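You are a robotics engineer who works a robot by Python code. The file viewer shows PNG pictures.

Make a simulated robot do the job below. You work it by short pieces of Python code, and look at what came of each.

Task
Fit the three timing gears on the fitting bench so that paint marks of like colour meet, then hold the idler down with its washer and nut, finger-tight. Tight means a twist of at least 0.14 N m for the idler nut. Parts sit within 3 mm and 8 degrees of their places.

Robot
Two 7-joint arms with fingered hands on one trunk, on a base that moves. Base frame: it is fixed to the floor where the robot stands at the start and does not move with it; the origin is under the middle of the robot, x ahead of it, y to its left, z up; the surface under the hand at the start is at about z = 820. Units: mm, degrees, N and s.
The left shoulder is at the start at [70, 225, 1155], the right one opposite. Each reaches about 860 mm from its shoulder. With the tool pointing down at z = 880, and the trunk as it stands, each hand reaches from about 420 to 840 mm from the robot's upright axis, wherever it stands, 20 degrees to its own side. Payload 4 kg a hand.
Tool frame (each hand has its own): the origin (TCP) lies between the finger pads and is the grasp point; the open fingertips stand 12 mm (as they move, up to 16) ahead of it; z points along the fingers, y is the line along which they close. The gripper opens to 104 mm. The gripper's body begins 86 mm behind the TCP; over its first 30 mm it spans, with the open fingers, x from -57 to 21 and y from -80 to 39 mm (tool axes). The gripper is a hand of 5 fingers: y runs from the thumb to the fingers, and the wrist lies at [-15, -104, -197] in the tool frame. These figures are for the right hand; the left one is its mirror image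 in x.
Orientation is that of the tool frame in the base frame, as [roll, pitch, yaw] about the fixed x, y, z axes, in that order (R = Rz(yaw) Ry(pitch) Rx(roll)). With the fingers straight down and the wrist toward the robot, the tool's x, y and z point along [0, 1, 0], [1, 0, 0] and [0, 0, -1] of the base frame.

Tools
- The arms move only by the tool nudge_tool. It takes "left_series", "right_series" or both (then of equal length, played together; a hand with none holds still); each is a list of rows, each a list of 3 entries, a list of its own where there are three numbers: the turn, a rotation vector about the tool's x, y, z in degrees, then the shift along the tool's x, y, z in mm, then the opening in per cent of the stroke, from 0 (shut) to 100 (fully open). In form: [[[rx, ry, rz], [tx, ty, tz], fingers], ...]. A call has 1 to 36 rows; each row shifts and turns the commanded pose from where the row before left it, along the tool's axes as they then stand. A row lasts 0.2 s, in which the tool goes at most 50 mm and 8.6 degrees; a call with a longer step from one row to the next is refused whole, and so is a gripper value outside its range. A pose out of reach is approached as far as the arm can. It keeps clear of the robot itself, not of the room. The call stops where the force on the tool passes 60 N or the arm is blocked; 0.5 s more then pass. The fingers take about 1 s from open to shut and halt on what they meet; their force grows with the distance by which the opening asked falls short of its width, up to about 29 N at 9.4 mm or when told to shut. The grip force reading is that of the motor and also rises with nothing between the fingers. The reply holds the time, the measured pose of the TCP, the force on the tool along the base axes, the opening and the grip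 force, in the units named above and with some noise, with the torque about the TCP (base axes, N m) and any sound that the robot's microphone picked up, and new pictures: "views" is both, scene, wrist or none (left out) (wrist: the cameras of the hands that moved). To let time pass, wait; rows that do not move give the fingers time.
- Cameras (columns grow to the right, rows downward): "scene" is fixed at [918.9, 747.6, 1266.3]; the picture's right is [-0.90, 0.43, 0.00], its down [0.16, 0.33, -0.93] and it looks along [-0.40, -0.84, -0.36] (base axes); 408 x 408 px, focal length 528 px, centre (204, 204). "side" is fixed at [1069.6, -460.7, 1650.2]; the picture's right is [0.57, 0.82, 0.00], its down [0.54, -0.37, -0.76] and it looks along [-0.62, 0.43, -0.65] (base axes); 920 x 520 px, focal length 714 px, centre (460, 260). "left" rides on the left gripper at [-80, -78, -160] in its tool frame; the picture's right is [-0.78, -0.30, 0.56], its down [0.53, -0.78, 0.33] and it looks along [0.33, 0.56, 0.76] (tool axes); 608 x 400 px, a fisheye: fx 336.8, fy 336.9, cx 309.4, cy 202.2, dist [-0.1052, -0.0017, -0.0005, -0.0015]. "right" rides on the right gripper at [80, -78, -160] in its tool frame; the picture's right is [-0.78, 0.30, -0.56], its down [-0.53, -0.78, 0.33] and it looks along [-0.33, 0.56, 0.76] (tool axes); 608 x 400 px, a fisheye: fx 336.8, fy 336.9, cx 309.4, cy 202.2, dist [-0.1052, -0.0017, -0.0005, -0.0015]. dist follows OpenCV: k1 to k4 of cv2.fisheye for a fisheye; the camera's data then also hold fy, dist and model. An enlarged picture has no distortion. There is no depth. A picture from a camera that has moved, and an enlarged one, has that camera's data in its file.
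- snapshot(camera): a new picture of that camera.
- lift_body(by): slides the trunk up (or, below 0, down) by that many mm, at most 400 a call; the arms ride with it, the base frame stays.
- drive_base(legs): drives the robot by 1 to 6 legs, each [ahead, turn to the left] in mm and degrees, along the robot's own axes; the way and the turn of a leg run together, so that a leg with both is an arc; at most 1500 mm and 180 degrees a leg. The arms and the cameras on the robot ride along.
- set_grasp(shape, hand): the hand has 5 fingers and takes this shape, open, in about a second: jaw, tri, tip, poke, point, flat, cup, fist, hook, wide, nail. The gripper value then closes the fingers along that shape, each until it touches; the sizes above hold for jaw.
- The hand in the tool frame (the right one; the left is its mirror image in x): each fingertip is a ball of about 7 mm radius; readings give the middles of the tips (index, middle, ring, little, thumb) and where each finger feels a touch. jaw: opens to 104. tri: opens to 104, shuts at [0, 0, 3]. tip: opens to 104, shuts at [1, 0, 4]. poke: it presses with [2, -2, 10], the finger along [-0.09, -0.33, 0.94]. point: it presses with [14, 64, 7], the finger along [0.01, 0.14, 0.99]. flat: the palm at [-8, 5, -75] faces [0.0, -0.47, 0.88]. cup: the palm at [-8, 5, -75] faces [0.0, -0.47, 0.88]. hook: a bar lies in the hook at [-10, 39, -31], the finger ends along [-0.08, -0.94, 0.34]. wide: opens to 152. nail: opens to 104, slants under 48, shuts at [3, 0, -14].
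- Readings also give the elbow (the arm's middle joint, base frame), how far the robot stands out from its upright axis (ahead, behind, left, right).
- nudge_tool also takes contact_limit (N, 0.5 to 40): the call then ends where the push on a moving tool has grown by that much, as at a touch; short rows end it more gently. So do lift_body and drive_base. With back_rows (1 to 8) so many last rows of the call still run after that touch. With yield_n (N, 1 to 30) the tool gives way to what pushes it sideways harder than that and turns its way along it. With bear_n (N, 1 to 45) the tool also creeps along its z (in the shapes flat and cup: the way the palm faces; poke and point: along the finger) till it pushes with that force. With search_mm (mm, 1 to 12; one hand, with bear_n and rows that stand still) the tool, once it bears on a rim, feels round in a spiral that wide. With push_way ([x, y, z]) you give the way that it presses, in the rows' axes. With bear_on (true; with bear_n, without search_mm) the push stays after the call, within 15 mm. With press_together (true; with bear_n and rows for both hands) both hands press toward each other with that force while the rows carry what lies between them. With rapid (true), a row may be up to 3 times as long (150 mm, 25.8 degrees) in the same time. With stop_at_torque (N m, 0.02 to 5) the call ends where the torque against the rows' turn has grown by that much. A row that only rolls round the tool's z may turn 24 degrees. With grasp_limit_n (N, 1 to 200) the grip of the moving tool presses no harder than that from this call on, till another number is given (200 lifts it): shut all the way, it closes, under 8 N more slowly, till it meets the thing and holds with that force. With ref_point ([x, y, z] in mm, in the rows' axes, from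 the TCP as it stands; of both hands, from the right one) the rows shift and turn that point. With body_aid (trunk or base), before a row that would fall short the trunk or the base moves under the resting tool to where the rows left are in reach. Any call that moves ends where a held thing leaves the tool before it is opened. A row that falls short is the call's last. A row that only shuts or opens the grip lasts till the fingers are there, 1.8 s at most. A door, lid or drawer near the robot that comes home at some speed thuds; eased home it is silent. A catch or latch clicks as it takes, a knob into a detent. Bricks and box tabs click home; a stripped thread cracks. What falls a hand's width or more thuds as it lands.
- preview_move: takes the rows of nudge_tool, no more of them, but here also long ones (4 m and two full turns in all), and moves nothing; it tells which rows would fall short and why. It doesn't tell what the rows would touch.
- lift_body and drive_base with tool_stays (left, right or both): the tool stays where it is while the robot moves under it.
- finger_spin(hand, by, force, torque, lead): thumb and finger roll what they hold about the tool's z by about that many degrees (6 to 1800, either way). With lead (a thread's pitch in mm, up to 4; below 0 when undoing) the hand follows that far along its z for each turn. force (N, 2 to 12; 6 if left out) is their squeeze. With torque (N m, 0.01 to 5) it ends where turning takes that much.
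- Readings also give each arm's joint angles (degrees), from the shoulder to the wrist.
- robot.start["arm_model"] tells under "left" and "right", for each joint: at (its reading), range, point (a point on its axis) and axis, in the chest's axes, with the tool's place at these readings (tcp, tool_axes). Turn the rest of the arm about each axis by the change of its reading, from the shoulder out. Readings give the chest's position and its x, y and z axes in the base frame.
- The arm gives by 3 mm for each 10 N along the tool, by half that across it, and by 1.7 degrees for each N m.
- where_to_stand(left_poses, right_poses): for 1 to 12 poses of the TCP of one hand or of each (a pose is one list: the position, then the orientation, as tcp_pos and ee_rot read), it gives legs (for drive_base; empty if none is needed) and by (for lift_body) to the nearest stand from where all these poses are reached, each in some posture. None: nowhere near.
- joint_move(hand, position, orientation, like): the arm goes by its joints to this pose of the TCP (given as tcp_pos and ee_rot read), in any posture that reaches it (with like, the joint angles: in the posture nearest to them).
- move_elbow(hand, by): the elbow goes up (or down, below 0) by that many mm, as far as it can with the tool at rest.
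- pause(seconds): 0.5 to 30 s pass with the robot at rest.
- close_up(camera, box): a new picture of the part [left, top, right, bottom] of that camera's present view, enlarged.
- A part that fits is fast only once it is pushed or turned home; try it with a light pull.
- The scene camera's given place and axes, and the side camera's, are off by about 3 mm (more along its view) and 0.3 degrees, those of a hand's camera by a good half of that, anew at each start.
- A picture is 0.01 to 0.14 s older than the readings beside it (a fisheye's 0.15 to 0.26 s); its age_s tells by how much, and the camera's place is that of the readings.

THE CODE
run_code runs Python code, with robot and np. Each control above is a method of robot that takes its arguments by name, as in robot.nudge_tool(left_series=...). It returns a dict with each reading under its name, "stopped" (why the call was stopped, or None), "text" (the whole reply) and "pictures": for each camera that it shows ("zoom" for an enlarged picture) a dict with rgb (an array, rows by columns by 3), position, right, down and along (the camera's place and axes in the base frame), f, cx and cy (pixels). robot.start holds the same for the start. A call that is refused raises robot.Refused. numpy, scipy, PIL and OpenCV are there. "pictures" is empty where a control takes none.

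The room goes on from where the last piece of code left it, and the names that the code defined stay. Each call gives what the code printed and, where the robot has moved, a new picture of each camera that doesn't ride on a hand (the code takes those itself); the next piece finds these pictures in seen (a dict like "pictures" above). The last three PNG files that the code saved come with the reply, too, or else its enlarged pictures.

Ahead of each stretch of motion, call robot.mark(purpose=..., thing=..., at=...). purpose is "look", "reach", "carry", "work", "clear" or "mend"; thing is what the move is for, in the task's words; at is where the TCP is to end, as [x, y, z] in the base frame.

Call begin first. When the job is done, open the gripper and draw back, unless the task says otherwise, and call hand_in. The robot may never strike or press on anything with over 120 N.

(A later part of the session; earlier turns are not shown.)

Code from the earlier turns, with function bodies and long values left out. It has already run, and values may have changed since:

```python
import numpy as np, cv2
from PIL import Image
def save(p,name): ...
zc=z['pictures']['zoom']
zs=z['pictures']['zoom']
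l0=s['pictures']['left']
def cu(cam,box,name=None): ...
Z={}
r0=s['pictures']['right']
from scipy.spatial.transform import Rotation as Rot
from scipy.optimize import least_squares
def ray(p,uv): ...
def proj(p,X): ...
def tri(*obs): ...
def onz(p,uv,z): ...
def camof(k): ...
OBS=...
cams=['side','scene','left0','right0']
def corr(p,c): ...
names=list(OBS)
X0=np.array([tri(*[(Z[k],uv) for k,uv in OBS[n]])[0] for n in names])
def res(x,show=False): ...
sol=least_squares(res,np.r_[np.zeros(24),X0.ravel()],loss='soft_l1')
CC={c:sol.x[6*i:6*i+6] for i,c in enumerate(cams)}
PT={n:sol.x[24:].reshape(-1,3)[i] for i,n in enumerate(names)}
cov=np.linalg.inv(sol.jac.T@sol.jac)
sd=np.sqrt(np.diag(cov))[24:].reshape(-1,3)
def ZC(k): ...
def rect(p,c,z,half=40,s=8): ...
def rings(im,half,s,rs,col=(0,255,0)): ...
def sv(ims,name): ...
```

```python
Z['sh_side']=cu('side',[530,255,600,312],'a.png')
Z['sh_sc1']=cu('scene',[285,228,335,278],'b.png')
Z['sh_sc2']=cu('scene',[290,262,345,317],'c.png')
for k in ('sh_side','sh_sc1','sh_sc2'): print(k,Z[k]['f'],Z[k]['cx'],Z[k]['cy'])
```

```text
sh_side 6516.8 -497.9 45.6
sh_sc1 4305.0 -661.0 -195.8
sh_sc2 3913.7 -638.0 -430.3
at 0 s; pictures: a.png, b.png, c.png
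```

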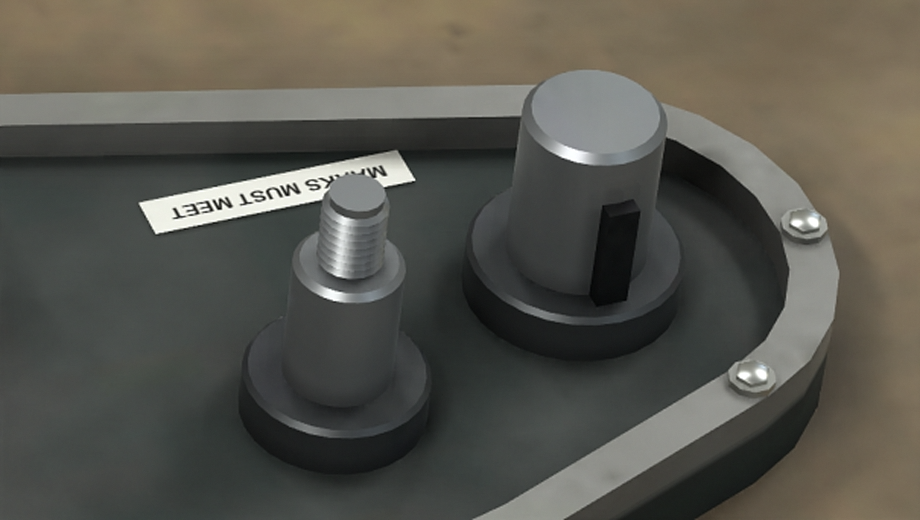

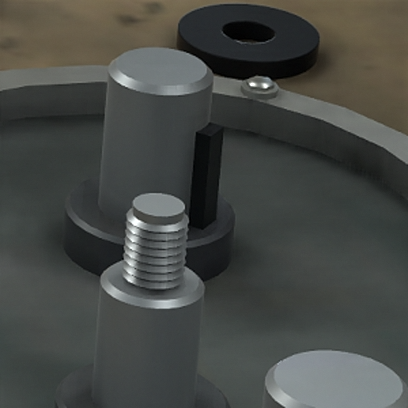

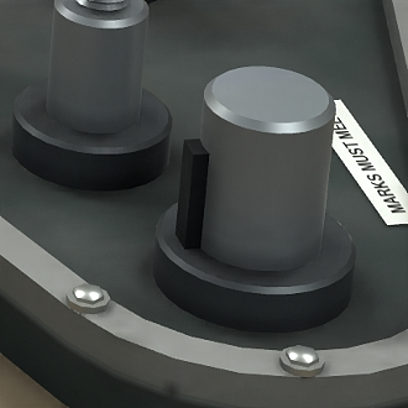

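```python
def zon(p,uv,c,r=0,side=1):
    # height at which ray meets vertical cylinder radius r about c (near side if side=1); r=0 closest approach
    o,d=ray(p,uv);a=d[:2]@d[:2];b=(o[:2]-c[:2])@d[:2];cc=(o[:2]-c[:2])@(o[:2]-c[:2])-r*r
    t=-b/a if r==0 else (-b-side*np.sqrt(max(b*b-a*cc,0)))/a
    X=o+t*d;return X,np.degrees(np.arctan2(X[1]-c[1],X[0]-c[0]))
def circ(c,z,r,n=72):
    a=np.linspace(0,2*np.pi,n+1);return np.stack([c[0]+r*np.cos(a),c[1]+r*np.sin(a),np.full(n+1,z)],1)
def draw(p,curves,col=(0,255,0),up=1,im=None):
    if im is None:
        im=np.ascontiguousarray(p['rgb']).astype(np.uint8).copy()
        if up!=1: im=cv2.resize(im,None,fx=up,fy=up,interpolation=cv2.INTER_CUBIC)
    for c in curves:
        uv=proj(p,c)*up-0.5
        cv2.polylines(im,[np.round(uv*16).astype(np.int32)],False,col,1,cv2.LINE_AA,4)
    return im
p=ZC('sh_side')
print('crank key top outer corners',tri((p,(609,217)),(ZC('sh_sc2'),(183,139))),tri((p,(640,210)),(ZC('sh_sc2'),(193,154))))
print('crank key bottom',tri((p,(627,300)),(ZC('sh_sc2'),(185,249))))
print('stud shoulder',tri((p,(349,264)),(ZC('sh_sc1'),(151,281))))
print('stud top',tri((p,(356,192)),(ZC('sh_sc1'),(159,205))))
print('crank top',tri((p,(594,110.5)),(ZC('sh_sc2'),(270,95))))
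def keyc(c,ang,r0,r1,w,z0,z1):
    a=np.radians(ang);u=np.array([np.cos(a),np.sin(a),0]);v=np.array([-np.sin(a),np.cos(a),0]);o=np.array([c[0],c[1],0]);Zv=np.array([0,0,1.])
    return [np.array([o+u*r0-v*w/2+Zv*z,o+u*r1-v*w/2+Zv*z,o+u*r1+v*w/2+Zv*z,o+u*r0+v*w/2+Zv*z]) for z in(z0,z1)]
M=[circ(PT['crank'],880,11.5),circ(PT['crank'],848,18),circ(PT['cam'],880,9.5),circ(PT['cam'],848,16),circ(PT['stud'],874.5,8.5),circ(PT['stud'],848,15),circ(PT['stud'],889.6,4.5)]+keyc(PT['crank'],-19.4,13,15.5,5,848,869)+keyc(PT['cam'],116.8,11,13.5,5,848,869)
Image.fromarray(draw(p,M)).save('a.png')
sv([draw(ZC('sh_sc1'),M,up=2),draw(ZC('sh_sc2'),M,up=2)],'b.png')
```

```text
crank key top outer corners (array([474.46, 196.26, 869.1 ]), [0.07, 0.07]) (array([476.29, 202.03, 869.14]), [0.08, 0.08])
crank key bottom (array([476.28, 202.15, 847.22]), [0.01, 0.01])
stud shoulder (array([460.14, 147.2 , 872.9 ]), [0.02, 0.02])
stud top (array([459.74, 147.39, 889.41]), [0.11, 0.11])
crank top (array([460.06, 204.23, 879.87]), [0.22, 0.22])
at 0 s; pictures: a.png, b.png
```

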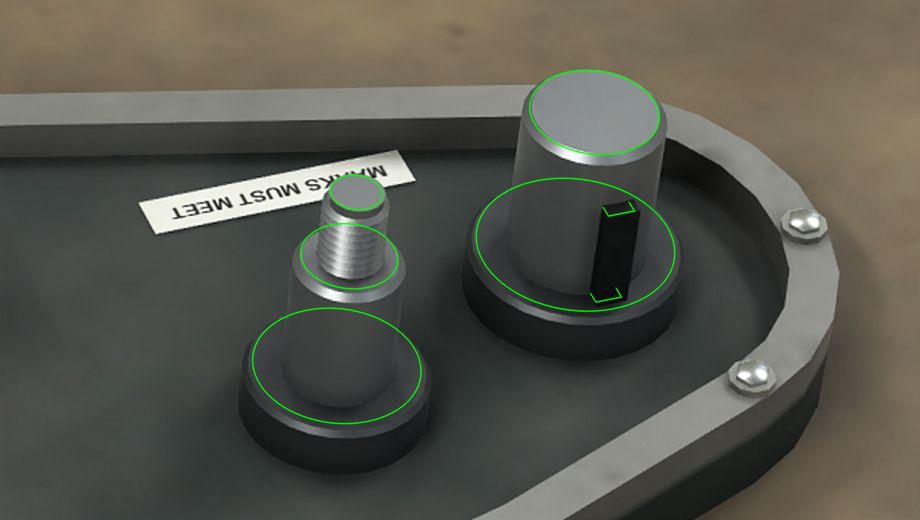

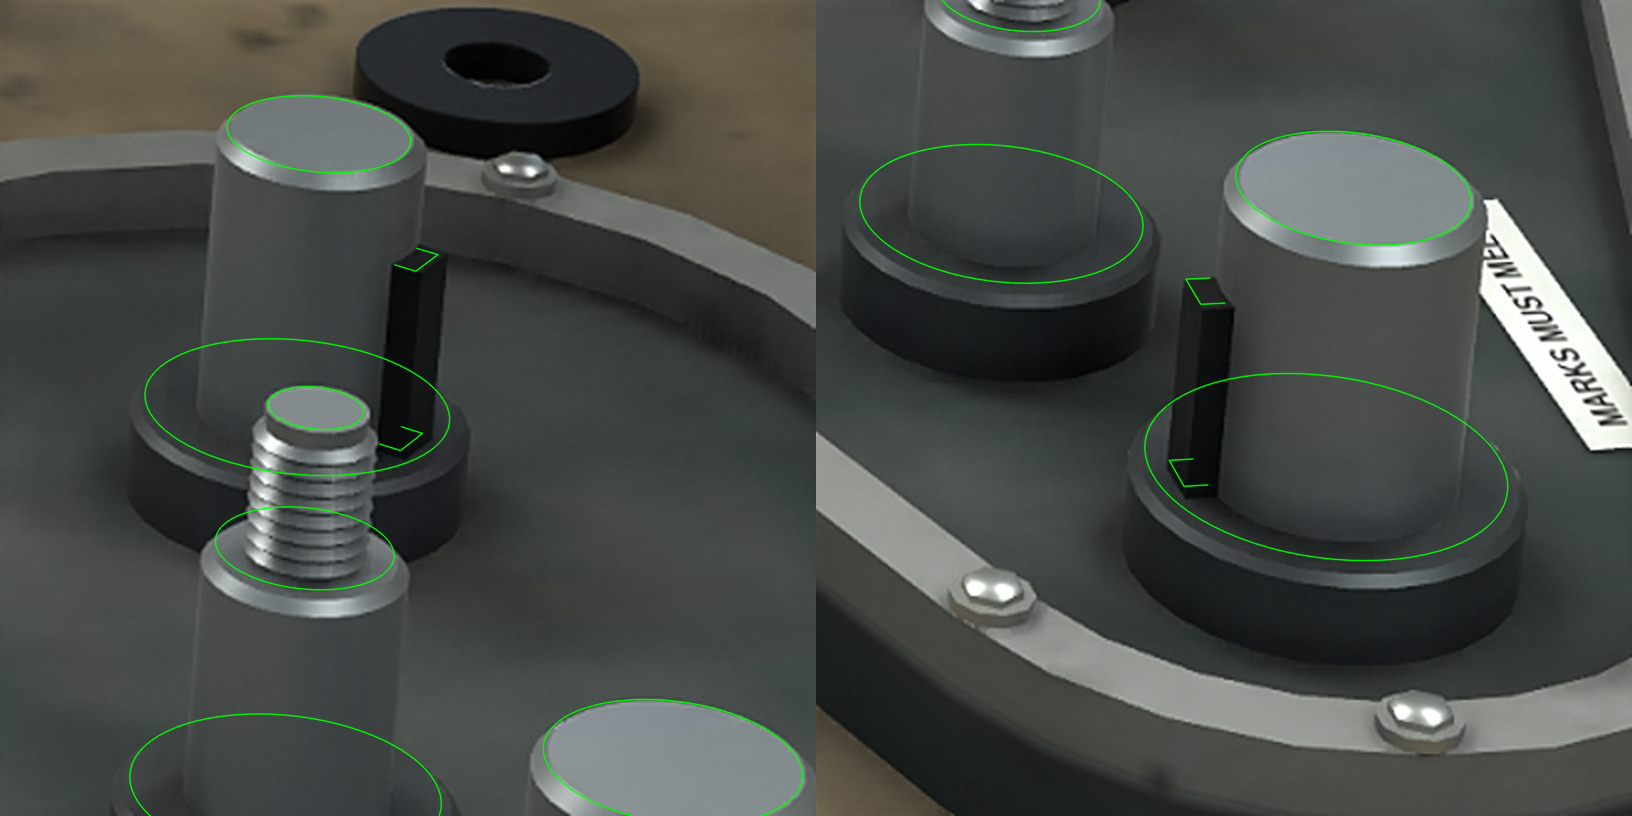

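```python
AM=robot.start['arm_model']
def fk(hand,q,chest=(0,0,1155),hd=0):
    m=AM[hand];R=np.eye(3);t=np.zeros(3);pts=[]
    for i in range(7):
        a=np.array(m['axis'][i]);a=a/np.linalg.norm(a);p=np.array(m['point'][i])
        pts.append(R@p+t)
        Ri=Rot.from_rotvec(a*np.radians(q[i]-m['at'][i])).as_matrix()
        t=R@(p-Ri@p)+t;R=R@Ri
    B=Rot.from_euler('z',hd,degrees=True).as_matrix()
    T=np.array(m['tool_axes']).T
    return B@(R@np.array(m['tcp'])+t)+chest,B@R@T,np.array(pts)@B.T+chest
def Rh(h): return Rot.from_euler('xyz',[180,0,90+h],degrees=True).as_matrix()
def ik(hand,P,R,q0,chest=(0,0,1155),hd=0,w=0.02):
    rg=np.array(AM[hand]['range']);mid=rg.mean(1);hw=(rg[:,1]-rg[:,0])/2
    def f(q):
        p,r,pts=fk(hand,q,np.array(chest,float),hd)
        return np.r_[p-P,np.degrees(Rot.from_matrix(r@R.T).as_rotvec())*3,w*20*((q-mid)/hw)**3,w*0.1*(q-q0)]
    s=least_squares(f,np.clip(q0,rg[:,0]+2.1,rg[:,1]-2.1),bounds=(rg[:,0]+2,rg[:,1]-2),max_nfev=40)
    return s.x,np.linalg.norm(s.fun[:6])
def sweep(hand,P,chest=(0,0,1155),hd=0,h0=0):
    q0=np.array(AM[hand]['at']);q,e=ik(hand,P,Rh(h0),q0,chest,hd);out={h0:(q,e)}
    for sg in(1,-1):
        qq=q
        for h in range(h0+sg*10,h0+sg*220,sg*10):
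            qq,e=ik(hand,P,Rh(h),qq,chest,hd);out[h]=(qq,e)
            if e>25:break
    ok=[h for h in sorted(out) if out[h][1]<1]
    return ok,out
import time;t0=time.time()
for hand,name,P in(('left','big',[774,125,850]),('left','cam',[411,80,875]),('right','big',[774,125,850]),('right','cam',[411,80,875]),('right','sm',[330,-388,850]),('right','crank',[460,204,875]),('left','crank',[460,204,875])):
    for bx in(0,80,-120):
        ok,out=sweep(hand,np.array(P,float),(bx,0,1155));print(hand,name,bx,(ok[0],ok[-1],len(ok)) if ok else None)
print(time.time()-t0)
sd_=corr(robot.start['pictures']['side'],CC['side'])
for uv in((0,353),(300,293),(622,233),(821,497)): print(onz(sd_,uv,823))
```

```text
left big 0 (-30, 30, 7)
left big 80 (-80, 80, 17)
left big -120 None
left cam 0 (-210, 70, 29)
left cam 80 (30, 40, 2)
left cam -120 (-210, 120, 34)
right big 0 None
right big 80 (0, 30, 4)
right big -120 None
right cam 0 (-210, 110, 32)
right cam 80 (-210, 150, 37)
right cam -120 (-210, 60, 17)
right sm 0 (-210, 100, 27)
right sm 80 (20, 100, 9)
right sm -120 (-210, 100, 32)
right crank 0 (-10, 70, 9)
right crank 80 (-10, 80, 10)
right crank -120 (0, 50, 6)
left crank 0 (-210, 90, 31)
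left crank 80 (-210, 70, 23)
left crank -120 (-190, 140, 34)
38.475746631622314
[  50.91 -617.35  823.  ]
[ 193.3  -178.49  823.  ]
[388.1  383.04 823.  ]
[926.73 203.92 823.  ]
at 0 s; pictures: none, as the robot has not moved
```

```python
ST=robot.start
def pose(hand,st=None):
    st=st or ST
    return np.array(st[hand+'_tcp_pos'],float),Rot.from_euler('xyz',st[hand+'_ee_rot'],degrees=True).as_matrix()
def step(P0,R0,P1,R1,g):
    return [np.degrees(Rot.from_matrix(R0.T@R1).as_rotvec()).tolist(),(R0.T@(np.array(P1)-P0)).tolist(),float(g)]
def inbase(P,h,b):
    # pose as seen from a stand b=(x,y,heading), re-expressed as if the robot stood at the origin
    B=Rot.from_euler('z',-b[2],degrees=True).as_matrix()
    return B@(np.array(P,float)-[b[0],b[1],0]),h-b[2]
def prev(hand,wps,hstart=0,g=50,maxturn=60):
    P0,R0=pose(hand);rows=[];h0=hstart;idx=[]
    for P,h in wps:
        n=max(1,int(np.ceil(abs(h-h0)/maxturn)));Ps=P0.copy()
        for i in range(1,n+1):
            P1=Ps+(np.array(P)-Ps)*i/n;R1=Rh(h0+(h-h0)*i/n);rows.append(step(P0,R0,P1,R1,g));P0,R0=P1,R1
        h0=h;idx.append(len(rows))
    r=robot.preview_move(**{hand+'_series':rows})
    return r,idx
r,idx=prev('left',[([774,125,920],-30),([774,125,855],-30),([774,125,930],-30),([411,80,930],124),([411,80,880],124)])
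print(r,idx)
r,idx=prev('left',[([774,125,920],30),([774,125,855],30),([774,125,930],30),([411,80,930],-176),([411,80,880],-176)])
print(r['text'],idx)
```

```text
{'stopped': None, 'text': 'left hand would fall short: row 6, 7 (row 6: joint 3, 7 at its end (1 is at the shoulder); short by 18.0 mm and 8.0 degrees; another posture of the arm reaches the last pose; with body_aid the robot looks for a place from which the rows are in reach)\nleft fingertips at the last pose, as now bent (base frame): [[384.0, 133.0, 876.0], [370.0, 124.0, 875.0], [355.0, 115.0, 879.0], [344.0, 104.0, 898.0], [445.0, 32.0, 877.0]]', 'left hand would fall short': 'row 6, 7 (row 6: joint 3, 7 at its end (1 is at the shoulder); short by 18.0 mm and 8.0 degrees; another posture of the arm reaches the last pose; with body_aid the robot looks for a place from which the rows are in reach)', 'left fingertips at the last pose, as now bent (base frame)': [[384.0, 133.0, 876.0], [370.0, 124.0, 875.0], [355.0, 115.0, 879.0], [344.0, 104.0, 898.0], [445.0, 32.0, 877.0]], 'pictures': {}} [1, 2, 3, 6, 7]
every row is in reach
left fingertips at the last pose, as now bent (base frame): [[353.0, 83.0, 876.0], [354.0, 66.0, 875.0], [354.0, 49.0, 879.0], [358.0, 34.0, 898.0], [470.0, 85.0, 877.0]] [1, 2, 3, 7, 8]
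at 0 s; pictures: scene, side
```

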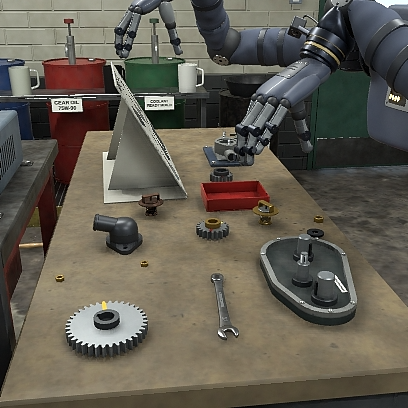

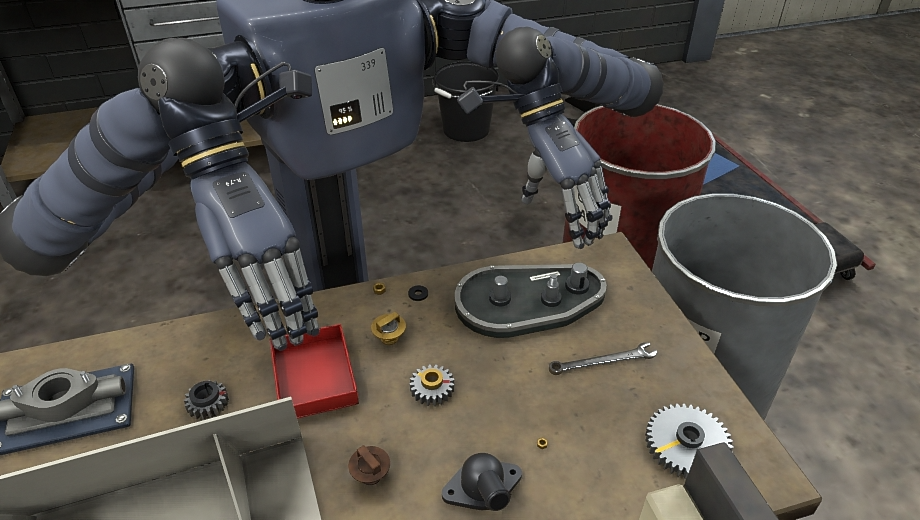

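```python
def ok(hand,wps,b=(0,0,0),dz=0):
    w=[inbase(np.array(P)-[0,0,dz],h,b) for P,h in wps]
    try: r,idx=prev(hand,w)
    except robot.Refused as e: return 'REF '+str(e)[:80]
    t=r.get(hand+' hand would fall short')
    return 'ok' if t is None else str(idx)+' '+t[:110]
def job(A,B,h1,d,za=855,zb=880): return [(list(A)+[za+75],h1),(list(A)+[za],h1),(list(A)+[za+85],h1),(list(B)+[zb+55],h1+d),(list(B)+[zb],h1+d)]
big=[774,125];cam=[411,80];sm=[330,-388];crank=[460,204];idl=[493,-108];stud=[460,147];wash=[311,-17];nut=[267,-66]
for h1 in(-70,-60,-50,-40): print('L big +154',h1,ok('left',job(big,cam,h1,154)))
for h1 in(0,10,20,30,40,50,60): print('L big -206',h1,ok('left',job(big,cam,h1,-206)))
for h1 in(-180,-160,-140,-120,-100): print('R sm +200',h1,ok('right',job(sm,crank,h1,200)))
for h1 in(100,120,140,160): print('R sm -160',h1,ok('right',job(sm,crank,h1,-160)))
for hand in('left','right'):
  for h1 in(-90,-60,-30,0,30,60,90):
    print(hand,'nut',h1,ok(hand,[(nut+[900],h1),(nut+[835],h1)]))
```

```text
L big +154 -70 [2, 3, 4, 7, 8] row 2, 3, 4, 5 (row 2: the arm is stretched; short by 31.0 mm and 7.0 degrees; another posture of the arm reac
L big +154 -60 [1, 2, 3, 6, 7] row 1, 2, 3 (row 1: the arm is stretched; short by 20.0 mm and 4.0 degrees; another posture of the arm reaches
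L big +154 -50 [1, 2, 3, 6, 7] row 1, 2, 3 (row 1: the arm is stretched; short by 7.0 mm and 1.0 degrees; another posture of the arm reaches 
L big +154 -40 [1, 2, 3, 6, 7] row 2, 7 (row 2: the arm is stretched; short by 9.0 mm and 0.0 degrees; another posture of the arm reaches the
L big -206 0 ok
L big -206 10 ok
L big -206 20 ok
L big -206 30 ok
L big -206 40 ok
L big -206 50 [1, 2, 3, 7, 8] row 1, 2, 3 (row 1: the arm is stretched; short by 6.0 mm and 1.0 degrees; another posture of the arm reaches 
L big -206 60 [1, 2, 3, 7, 8] row 1, 2, 3 (row 1: the arm is stretched; short by 20.0 mm and 4.0 degrees; another posture of the arm reaches
R sm +200 -180 ok
R sm +200 -160 [3, 4, 5, 9, 10] row 9, 10 (row 9: the arm would meet the other arm; short by 12.0 mm and 4.0 degrees; the last pose is in reac
R sm +200 -140 [3, 4, 5, 9, 10] row 9, 10 (row 9: the arm would meet the other arm; short by 42.0 mm and 13.0 degrees; the last pose is in rea
R sm +200 -120 [2, 3, 4, 8, 9] row 8, 9 (row 8: the arm would meet the other arm; short by 61.0 mm and 20.0 degrees; the last pose is in reac
R sm +200 -100 [2, 3, 4, 8, 9] row 5, 6, 8, 9 (row 5: joint 4 at its end (1 is at the shoulder); short by 74.0 mm and 25.0 degrees; the last 
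R sm -160 100 [2, 3, 4, 7, 8] row 1, 2, 3, 4, 5, 7, 8 (row 1: joint 7 at its end (1 is at the shoulder); short by 67.0 mm and 22.0 degrees; 
R sm -160 120 [2, 3, 4, 7, 8] row 1, 2, 3, 4, 5, 6, 7, 8 (row 1: joint 7 at its end (1 is at the shoulder); short by 82.0 mm and 32.0 degree
R sm -160 140 [3, 4, 5, 8, 9] row 1, 2, 3, 4, 5, 6, 7, 8, 9 (row 1: joint 7 at its end (1 is at the shoulder); short by 39.0 mm and 18.0 deg
R sm -160 160 [3, 4, 5, 8, 9] row 1, 2, 3, 4, 5, 6, 7, 8 (row 1: joint 7 at its end (1 is at the shoulder); short by 47.0 mm and 24.0 degree
left nut -90 ok
left nut -60 ok
left nut -30 ok
left nut 0 [1, 2] row 1, 2 (row 1: the arm would meet the robot's body; short by 27.0 mm and 0.0 degrees; the last pose is in re
left nut 30 [1, 2] row 1, 2 (row 1: the arm would meet the robot's body; short by 19.0 mm and 2.0 degrees; the last pose is in re
left nut 60 [1, 2] row 1, 2 (row 1: joint 6, 7 at its end (1 is at the shoulder); short by 66.0 mm and 13.0 degrees; another post
left nut 90 [2, 3] row 2, 3 (row 2: the arm would meet the robot's body; short by 90.0 mm and 25.0 degrees; another posture of th
right nut -90 ok
right nut -60 ok
right nut -30 [1, 2] row 1, 2 (row 1: joint 4 at its end (1 is at the shoulder); short by 215.0 mm and 14.0 degrees; the last pose 
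right nut 0 [1, 2] row 1, 2 (row 1: joint 4 at its end (1 is at the shoulder); short by 222.0 mm and 0.0 degrees; the last pose i
right nut 30 [1, 2] row 1, 2 (row 1: joint 4 at its end (1 is at the shoulder); short by 213.0 mm and 14.0 degrees; the last pose 
right nut 60 [1, 2] row 1, 2 (row 1: joint 4 at its end (1 is at the shoulder); short by 185.0 mm and 25.0 degrees; the last pose 
right nut 90 [2, 3] row 2, 3 (row 2: joint 4, 7 at its end (1 is at the shoulder); short by 99.0 mm and 20.0 degrees; another post
at 0 s; pictures: scene, side
```

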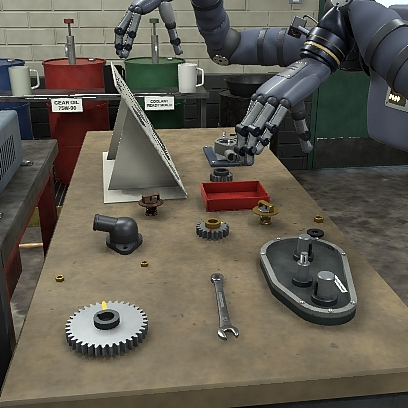

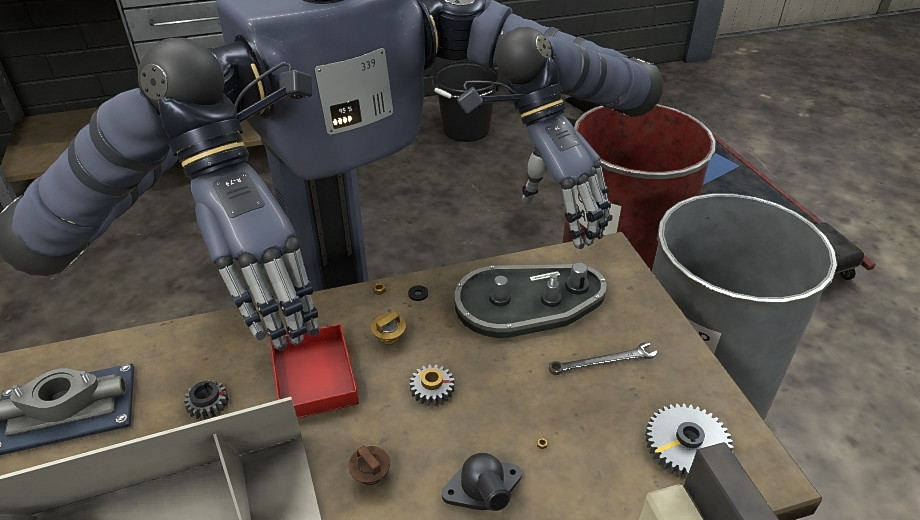

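```python
sc_=corr(robot.start['pictures']['scene'],CC['scene'])
print('card top near corner',tri((sd_,(291,399)),(sc_,(113,65))))
o=tri((sd_,(291,399)),(sc_,(113,65)))[0]
print('card top other', onz(sd_,(0,465),o[2]))
print('card foot',onz(sc_,(187,197),824),onz(sc_,(104,203),824),onz(sc_,(103,153),824))
r0c=corr(r0,CC['right0']);print('card foot r',onz(r0c,(160,342),824),onz(r0c,(233,254),824), 'top',tri((sd_,(291,399)),(r0c,(315,226))))
print('tray',[onz(sd_,uv,852) for uv in((275,339),(341,324),(355,391))])
print('housing plate',[onz(sd_,uv,832) for uv in((133,364),(132,423))], onz(sd_,(115,385),860))
print('thermostat',tri((ZC('s_tray'),(662,42)),(ZC('sc_tray'),(310,176))))
print('grey drum rim',[onz(sd_,uv,850) for uv in((660,235),(835,265))])
print('dark bar',Z['big_side']['position'],tri((sd_,(700,449)),(sc_,(0,120))))
s=robot.snapshot(camera='left');print(s.keys());
for i in range(4):
    s=robot.snapshot(camera='left');print(s['pictures']['left']['position'],s['pictures']['left']['along'],s.get('left_tcp_pos'))
def showq(hand,wps):
    q=np.array(AM[hand]['at']);P0,R0=pose(hand);h0=0
    for P,h in wps:
        n=max(1,int(abs(h-h0)/20))
        for i in range(1,n+1): q,e=ik(hand,P0+(np.array(P)-P0)*i/n,Rh(h0+(h-h0)*i/n),q)
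        P0=np.array(P,float);h0=h;pts=fk(hand,q)[2]
        print(P,h,q.round(0),round(e,1),'elbow',pts[3].round(0),'wrist',pts[5].round(0))
showq('left',job(big,cam,25,-206))
showq('right',job(sm,crank,-150,200))
```

```text
card top near corner (array([ 618.79, -345.34, 1121.  ]), [12.86, 12.86])
card top other [ 557.68 -582.71 1121.  ]
card foot [ 459.24 -312.35  824.  ] [ 645.41 -357.47  824.  ] [ 538.38 -755.5   824.  ]
card foot r [ 460.69 -303.87  824.  ] [ 645.97 -352.19  824.  ] top (array([ 606.47, -341.47, 1085.85]), [0.03, 0.03])
tray [array([ 295.66, -263.74,  852.  ]), array([ 325.  , -166.54,  852.  ]), array([ 453.99, -212.17,  852.  ])]
housing plate [array([ 201.3, -455.2,  832. ]), array([ 310.31, -487.4 ,  832.  ])] [ 256.05 -487.44  860.  ]
thermostat (array([ 371.06, -108.24,  867.15]), [0.34, 0.34])
grey drum rim [array([453.57, 407.27, 850.  ]), array([682.06, 590.56, 850.  ])]
dark bar [1069.6 -460.7 1650.2] (array([ 871.05,  -58.36, 1093.5 ]), [9.03, 9.03])
dict_keys(['stopped', 'text', 'taken', 'pictures'])
[ 418.8   21.1 1204.4] [ 0.55  0.34 -0.76] None
[ 418.8   21.1 1204.4] [ 0.55  0.34 -0.76] None
[ 418.8   21.1 1204.4] [ 0.55  0.34 -0.76] None
[ 418.8   21.1 1204.4] [ 0.55  0.34 -0.76] None
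[774, 125, 930] 25 [ 80.   5. -68.  38.  37. -74.  58.] 0.0 elbow [ 397.  235. 1108.] wrist [ 673.   94. 1127.]
[774, 125, 855] 25 [ 76.   3. -73.  32.  37. -66.  61.] 0.0 elbow [ 391.  223. 1079.] wrist [ 673.   94. 1052.]
[774, 125, 940] 25 [ 82.   5. -71.  39.  40. -75.  59.] 0.0 elbow [ 398.  238. 1117.] wrist [ 673.   94. 1137.]
[411, 80, 935] -181 [  93.   24.  -97.   92.  126.  -98. -113.] 0.0 elbow [ 379.  340. 1167.] wrist [ 515.   63. 1132.]
[411, 80, 880] -181 [  87.   23.  -99.   90.  121.  -95. -115.] 0.0 elbow [ 380.  337. 1134.] wrist [ 515.   63. 1077.]
[330, -388, 930] -150 [ 112.   70. -121.  119.  -78.  113.   18.] 0.0 elbow [ 191. -530. 1194.] wrist [ 413. -323. 1127.]
[330, -388, 855] -150 [  96.   69. -116.  116.  -87.  106.   18.] 0.0 elbow [ 205. -527. 1160.] wrist [ 413. -323. 1052.]
[330, -388, 940] -150 [ 117.   70. -125.  119.  -76.  113.   18.] 0.0 elbow [ 190. -529. 1203.] wrist [ 413. -323. 1137.]
[460, 204, 935] 50 [  96.   -2. -100.   91. -114.   55. -125.] 0.0 elbow [ 397. -192. 1185.] wrist [ 404.  114. 1132.]
[460, 204, 880] 50 [  89.   -3. -102.   90. -122.   53. -124.] 0.0 elbow [ 398. -189. 1144.] wrist [ 404.  114. 1077.]
at 0 s; pictures: none, as the robot has not moved
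```

```python
l0c=corr(l0,CC['left0'])
CMD={h:pose(h) for h in('left','right')}
GR={'left':100.,'right':100.}
def heading(R): return np.degrees(np.arctan2(R[1,1],R[0,1]))
def rep(r,hand):
    global ST
    ST=r;P,R=pose(hand,r)
    print('t',r['clock'],'stop:',r['stopped'],'| tcp',P,'h %.2f'%heading(R),'tilt',np.degrees(R[:2,2]),'F',r[hand+'_contact_force'],'T',r[hand+'_ft_torque'],'w',r[hand+'_width'],'g',r[hand+'_gripper_force'])
    print('   tips',r[hand+'_fingertips'],'q',r[hand+'_joint angles'])
    ex=[k for k in r if k not in robot.start and k not in('pictures',)]
    for k in ex: print('  ',k,':',r[k])
robot.mark(purpose='reach',thing='large timing gear',at=[774,125,860])
r=robot.set_grasp(shape='tri',hand='left');rep(r,'left');print(r['text'])
Z['t1']=cu('side',[490,120,650,260],'a.png');Z['t2']=cu('scene',[215,55,335,175],'b.png')
```

```text
t 0.9 stop: None | tcp [ 493.   100.2 1044.8] h -0.00 tilt [ 0. -0.] F [0.7, 0.4, -0.7] T [-0.01, -0.01, 0.03] w 102.2 g 0.0
   tips [[-8.3, 58.6, 2.7], [8.8, 58.8, 3.6], [25.2, -7.3, -49.3], [36.5, -8.7, -55.5], [0.0, -58.4, 1.0]] q [76.6, 32.9, -57.6, 121.5, 53.8, -109.2, 70.1]
clock: 0.9
left_tcp_pos: [493.0, 100.2, 1044.8]
left_ee_rot: [180.0, 0.0, 90.0]
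left_contact_force: [0.7, 0.4, -0.7]
left_ft_torque: [-0.01, -0.01, 0.03]
left_width: 102.2
left_gripper_force: 0.0
left_shape: tri
left_fingertips: [[-8.3, 58.6, 2.7], [8.8, 58.8, 3.6], [25.2, -7.3, -49.3], [36.5, -8.7, -55.5], [0.0, -58.4, 1.0]]
left_joint angles: [76.6, 32.9, -57.6, 121.5, 53.8, -109.2, 70.1]
left_elbow: [349.8, 389.8, 1100.1]
right_tcp_pos: [535.7, -308.3, 1153.1]
right_ee_rot: [180.0, 0.0, 90.0]
right_contact_force: [-0.5, 0.1, -0.2]
right_ft_torque: [0.0, 0.04, 0.02]
right_width: 103.5
right_gripper_force: 0.1
right_shape: jaw
right_fingertips: [[5.7, 58.2, 2.7], [-10.5, 59.3, 4.1], [-27.8, 58.9, 0.0], [-43.0, 57.5, -18.9], [0.6, -59.2, 1.5]]
right_joint angles: [81.3, 54.6, -40.2, 104.8, -111.9, 104.9, -143.9]
right_elbow: [271.4, -490.6, 1140.3]
trunk travel left (down, up): [-650.0, 290.0]
robot x, y, heading: [4.0, 1.3, 0.1]
stands out: [612.0, 270.0, 466.0, 567.0]
chest position: [-0.4, 0.7, 1154.9]
chest axes: [[1.0, 0.0, -0.0001], [0.0, 1.0, 0.0001], [0.0001, -0.0001, 1.0]]
at 1 s; pictures: scene, side, a.png, b.png
```

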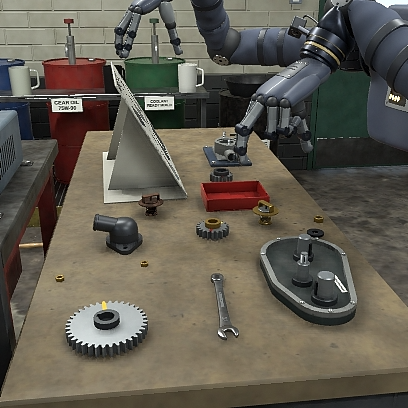

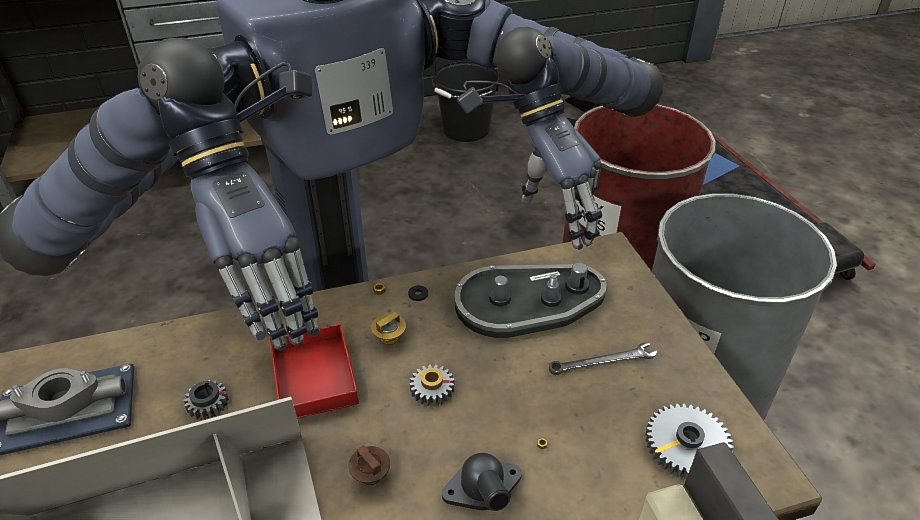

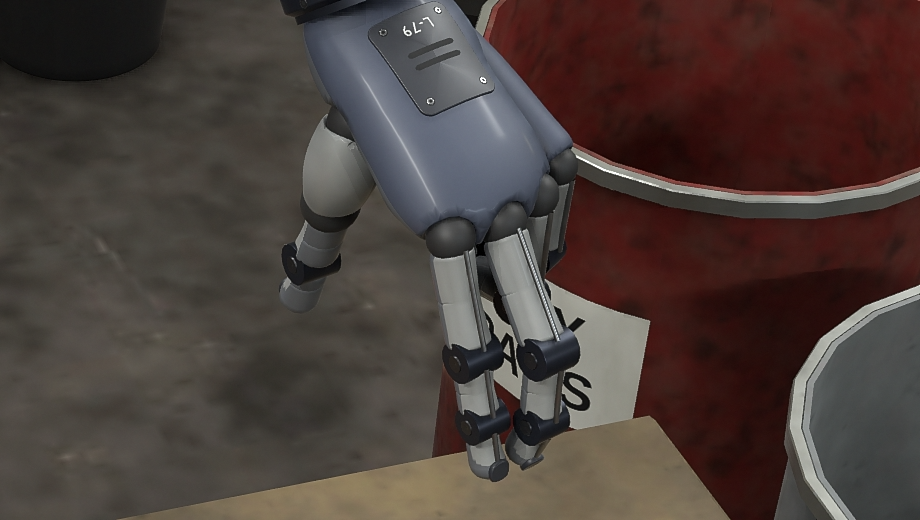

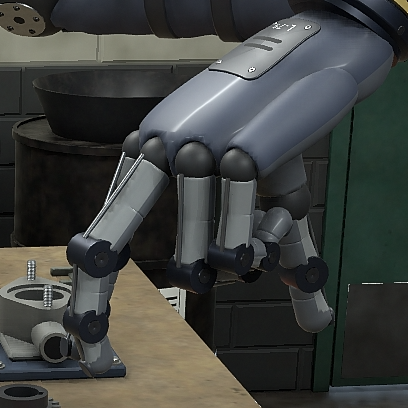

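```python
def tipsW(hand,st=None):
    st=st or ST;P,R=pose(hand,st);return P+np.array(st[hand+'_fingertips'])@R.T
def balls(p,pts,r=7):
    out=[]
    for X in pts:
        d=X-p['position'];d/=np.linalg.norm(d);u=np.cross(d,[0,0,1.]);u/=np.linalg.norm(u);v=np.cross(d,u)
        a=np.linspace(0,2*np.pi,40);out.append(X+r*(np.outer(np.cos(a),u)+np.outer(np.sin(a),v)))
    return out
T=tipsW('left')[[0,1,4]]
Z['t1']=cu('side',[515,185,600,255]);Z['t2']=cu('scene',[228,120,320,175]);Z['t3']=cu('left',[230,140,330,230]);Z['t4']=cu('left',[300,310,380,385])
Image.fromarray(draw(ZC('t1'),balls(ZC('t1'),T))).save('a.png')
Image.fromarray(draw(ZC('t2'),balls(ZC('t2'),T),up=2)).save('b.png')
sv([draw(corr(Z[k],CC['left0']),balls(corr(Z[k],CC['left0']),T)) for k in('t3','t4')],'c.png');print(Z['t3']['position'])
```

```text
[ 418.8   21.1 1204.4]
at 1 s; pictures: a.png, b.png, c.png
```

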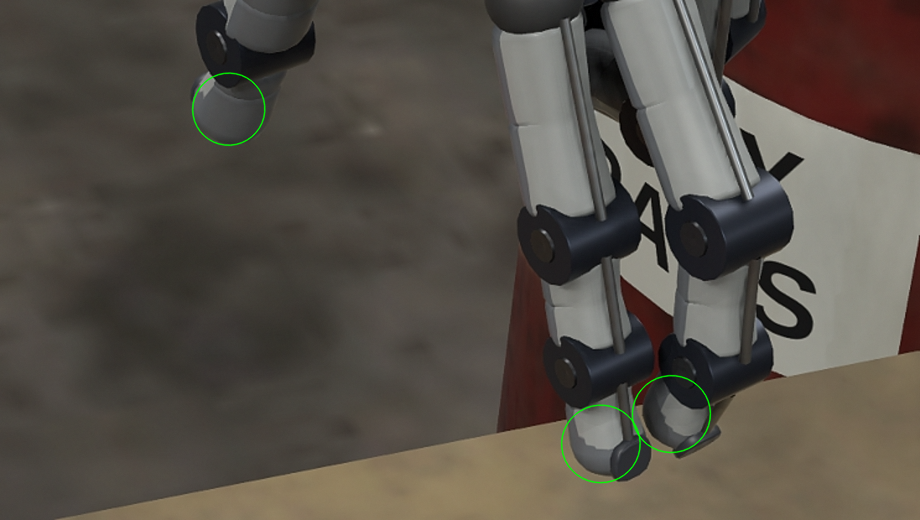

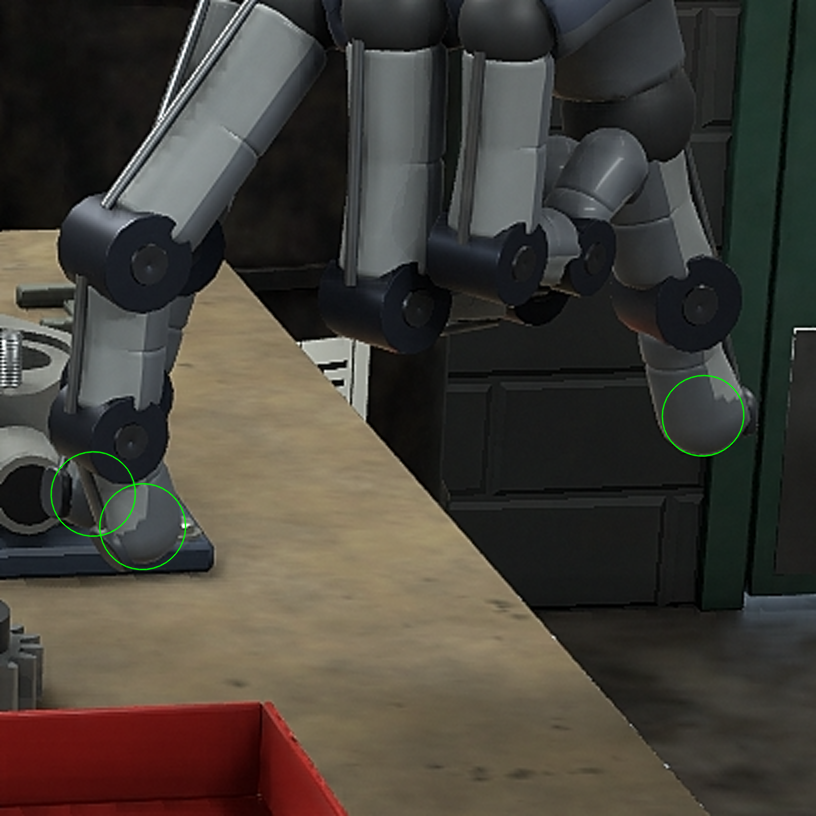

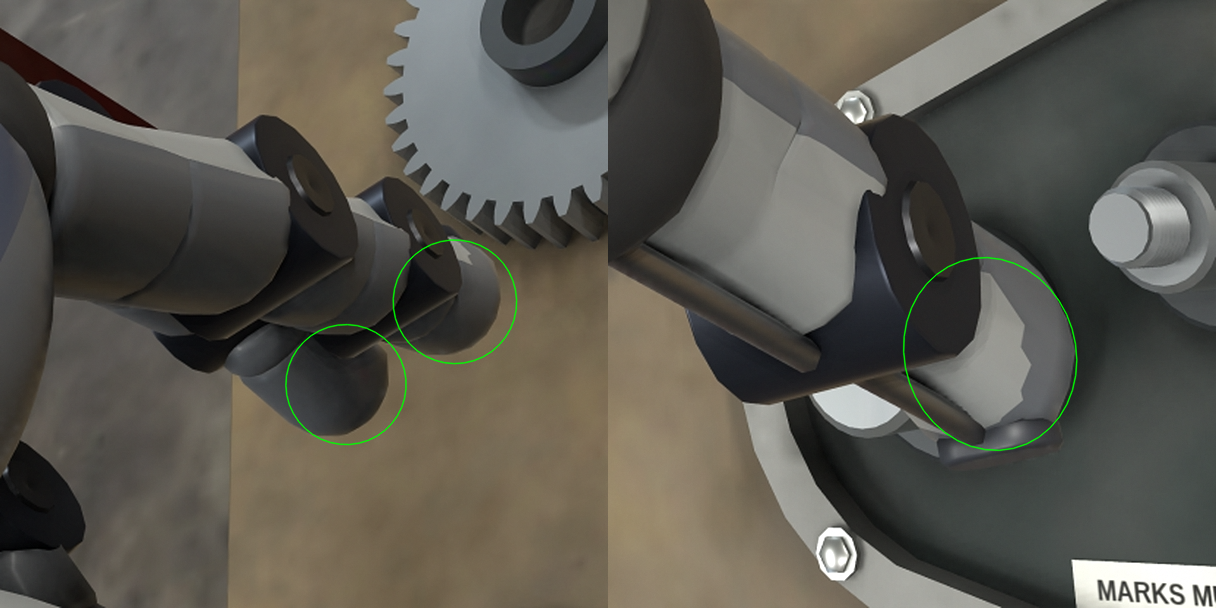

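```python
from scipy.interpolate import PchipInterpolator
HC={'left':0.,'right':0.}      # unwrapped commanded heading
TILT={'left':np.eye(3),'right':np.eye(3)}
def plan(hand,wps,g=None,vmax=42,wmax=8.3,n=None,ease=True,tilt=None,gs=(0,1)):
    P0=CMD[hand][0];K=np.array([list(P0)+[HC[hand]]]+[list(P)+[h] for P,h in wps],float)
    seg=np.maximum(np.linalg.norm(np.diff(K[:,:3],axis=0),axis=1)/vmax,np.abs(np.diff(K[:,3]))/wmax)+1e-6
    s=np.r_[0,np.cumsum(seg)];f=PchipInterpolator(s,K) if len(K)>2 else (lambda t:K[0]+np.outer(np.atleast_1d(t)/s[-1],K[1]-K[0]))
    D=f(np.linspace(0,s[-1],2001));c=np.r_[0,np.cumsum(np.maximum(np.linalg.norm(np.diff(D[:,:3],axis=0),axis=1)/vmax,np.abs(np.diff(D[:,3]))/wmax)+1e-12)]
    if n is None:
        n=max(1,int(np.ceil(c[-1]+(1.6 if ease and c[-1]>1 else 0))))
    w=np.ones(n)
    if ease and n>=4: w[0]=.45;w[-1]=.3;w[-2]=.7
    u=np.cumsum(w)/w.sum();Q=np.stack([np.interp(u*c[-1],c,D[:,i]) for i in range(4)],1)
    g0=GR[hand];g=g0 if g is None else g
    T0=TILT[hand];T1=T0 if tilt is None else tilt;dv=Rot.from_matrix(T1@T0.T).as_rotvec()
    rows=[];P,R=CMD[hand];poses=[]
    for i in range(n):
        P1=Q[i,:3];R1=Rot.from_rotvec(dv*u[i]).as_matrix()@T0@Rh(Q[i,3])
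        rows.append(step(P,R,P1,R1,g0+(g-g0)*np.clip((u[i]-gs[0])/(gs[1]-gs[0]),0,1)));P,R=P1,R1;poses.append((P,R))
    return dict(rows=rows,end=(P,R),h=K[-1,3],g=g,tilt=T1,poses=poses)
def run(pl,check=True,views='none',**kw):
    a={h+'_series':p['rows'] for h,p in pl.items()}
    if check:
        pv=robot.preview_move(**a)
        if 'would fall short' in pv['text']: print(pv['text']);raise SystemExit('not moved')
    r=robot.nudge_tool(**a,views=views,**kw)
    for h,p in pl.items():
        CMD[h]=p['end'];HC[h]=p['h'];GR[h]=p['g'];TILT[h]=p['tilt'];rep(r,h);print('   cmd',CMD[h][0],HC[h])
    return r
def go(hand,wps,g=None,kw={},**pk): return run({hand:plan(hand,wps,g,**pk)},**kw)
robot.mark(purpose='reach',thing='large timing gear',at=[773.8,125.1,878])
r=go('left',[([735,121,935],18),([773.8,125.1,878],22)],g=51,gs=(0,.8))
Z['h1']=cu('left',[220,170,400,380],'a.png');Z['h2']=cu('side',[630,370,750,470],'b.png');Z['h3']=cu('scene',[62,265,152,355],'c.png')
```

```text
t 3.4 stop: None | tcp [775.1 126.  875.3] h 22.10 tilt [-0.02 -0.22] F [0.7, 0.4, -0.5] T [-0.05, 0.02, 0.03] w 49.8 g 0.1
   tips [[-9.0, 33.0, 4.5], [8.1, 32.9, 3.9], [25.3, -7.0, -55.6], [36.3, -8.5, -62.4], [1.1, -32.9, 2.9]] q [76.7, 5.3, -71.6, 36.5, 38.0, -67.1, 57.8]
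   left joints allow a turn about the tool's z of : [60.0, -20.0]
   cmd [773.8 125.1 878. ] 22.0
at 3 s; pictures: scene, side, a.png, b.png, c.png
```

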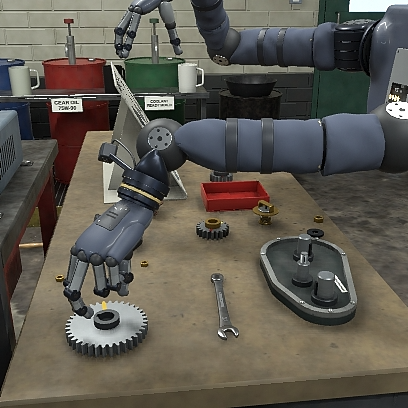

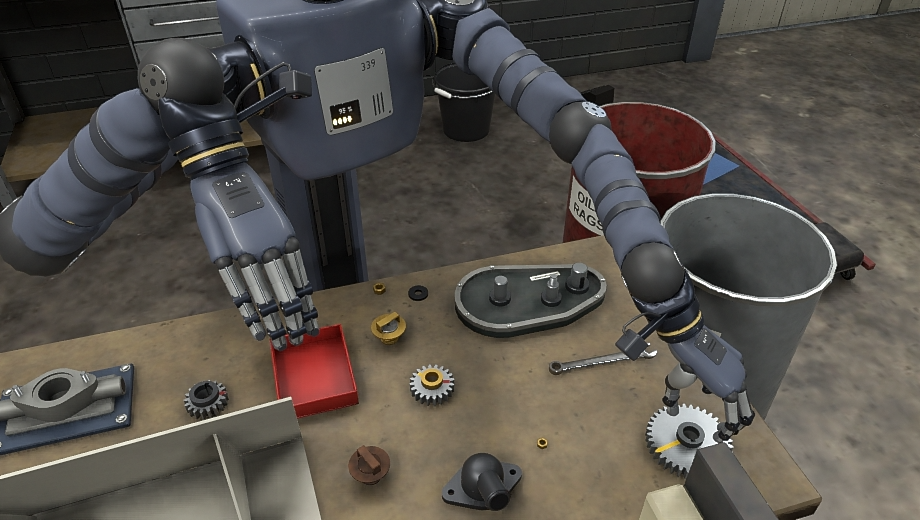

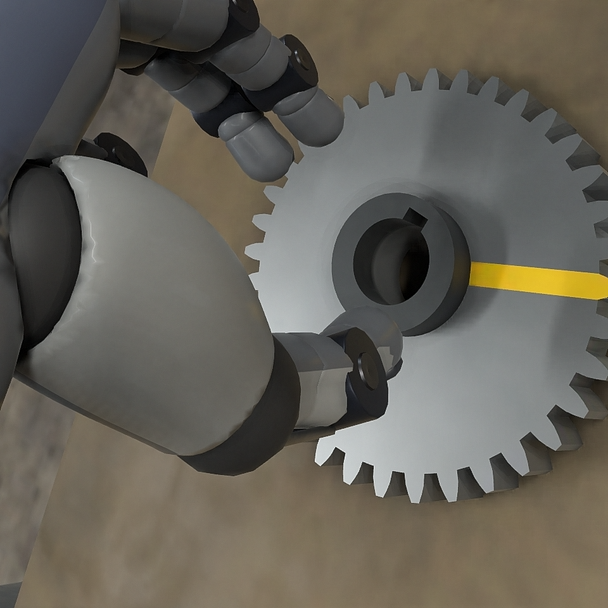

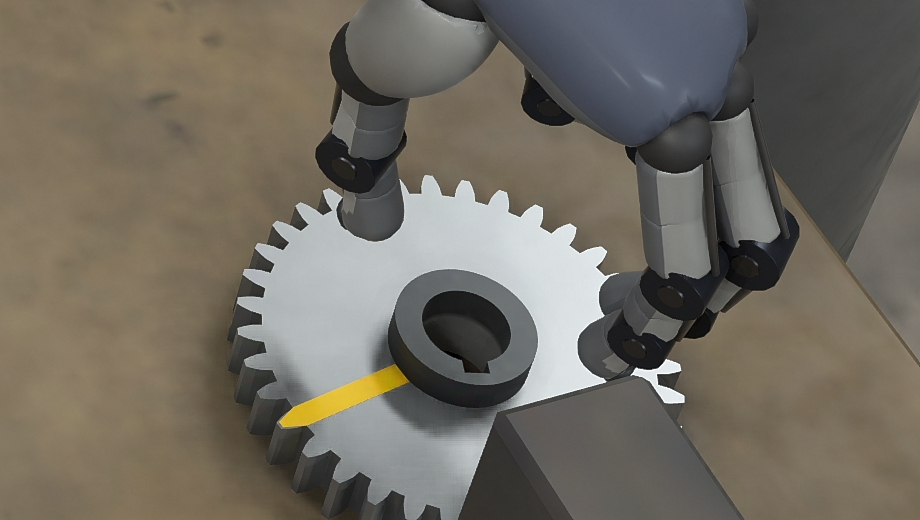

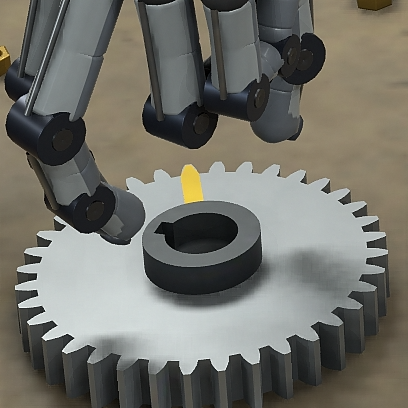

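```python
from scipy.ndimage import map_coordinates, gaussian_filter
T=tipsW('left')[[0,1,4]];print(T)
Image.fromarray(draw(ZC('h2'),balls(ZC('h2'),T[:2],6.4)+balls(ZC('h2'),T[2:],7))).save('a.png')
Image.fromarray(draw(ZC('h3'),balls(ZC('h3'),T[:2],6.4)+balls(ZC('h3'),T[2:],7),up=2)).save('b.png')
# mean tooth outline
def toothmap(p,c,z,N,a0,rr,skip=()):
    g=np.asarray(p['rgb']).astype(float).mean(2);acc=[]
    t=np.linspace(-4,4,161);R_,T_=np.meshgrid(rr,t,indexing='ij')
    for i in range(N):
        a=np.radians(a0+360*i/N);X=np.stack([c[0]+R_*np.cos(a)-T_*np.sin(a),c[1]+R_*np.sin(a)+T_*np.cos(a),np.full(R_.shape,z)],-1).reshape(-1,3)
        uv=proj(p,X)-.5;acc.append(map_coordinates(g,[uv[:,1],uv[:,0]],order=1,cval=np.nan).reshape(R_.shape))
    return np.nanmedian(acc,0)
ims=[]
for k,n,N,a0,z in(('big_side','big',36,-100.1,838.8),('idl_side','idl',20,54.1+9,839.2),('sm_side','sm',18,69.9,839.8)):
    rr=np.linspace(N*1.5+4,N*1.5-5,181);m=toothmap(ZC(k),PT[n],z,N,a0,rr);ims.append(cv2.resize(np.clip(m,0,255).astype(np.uint8),None,fx=2,fy=2))
sv(ims,'c.png')
```

```text
[[809.06 130.06 870.77]
 [802.53 145.87 871.31]
 [744.2  114.63 872.45]]
at 3 s; pictures: a.png, b.png, c.png
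```

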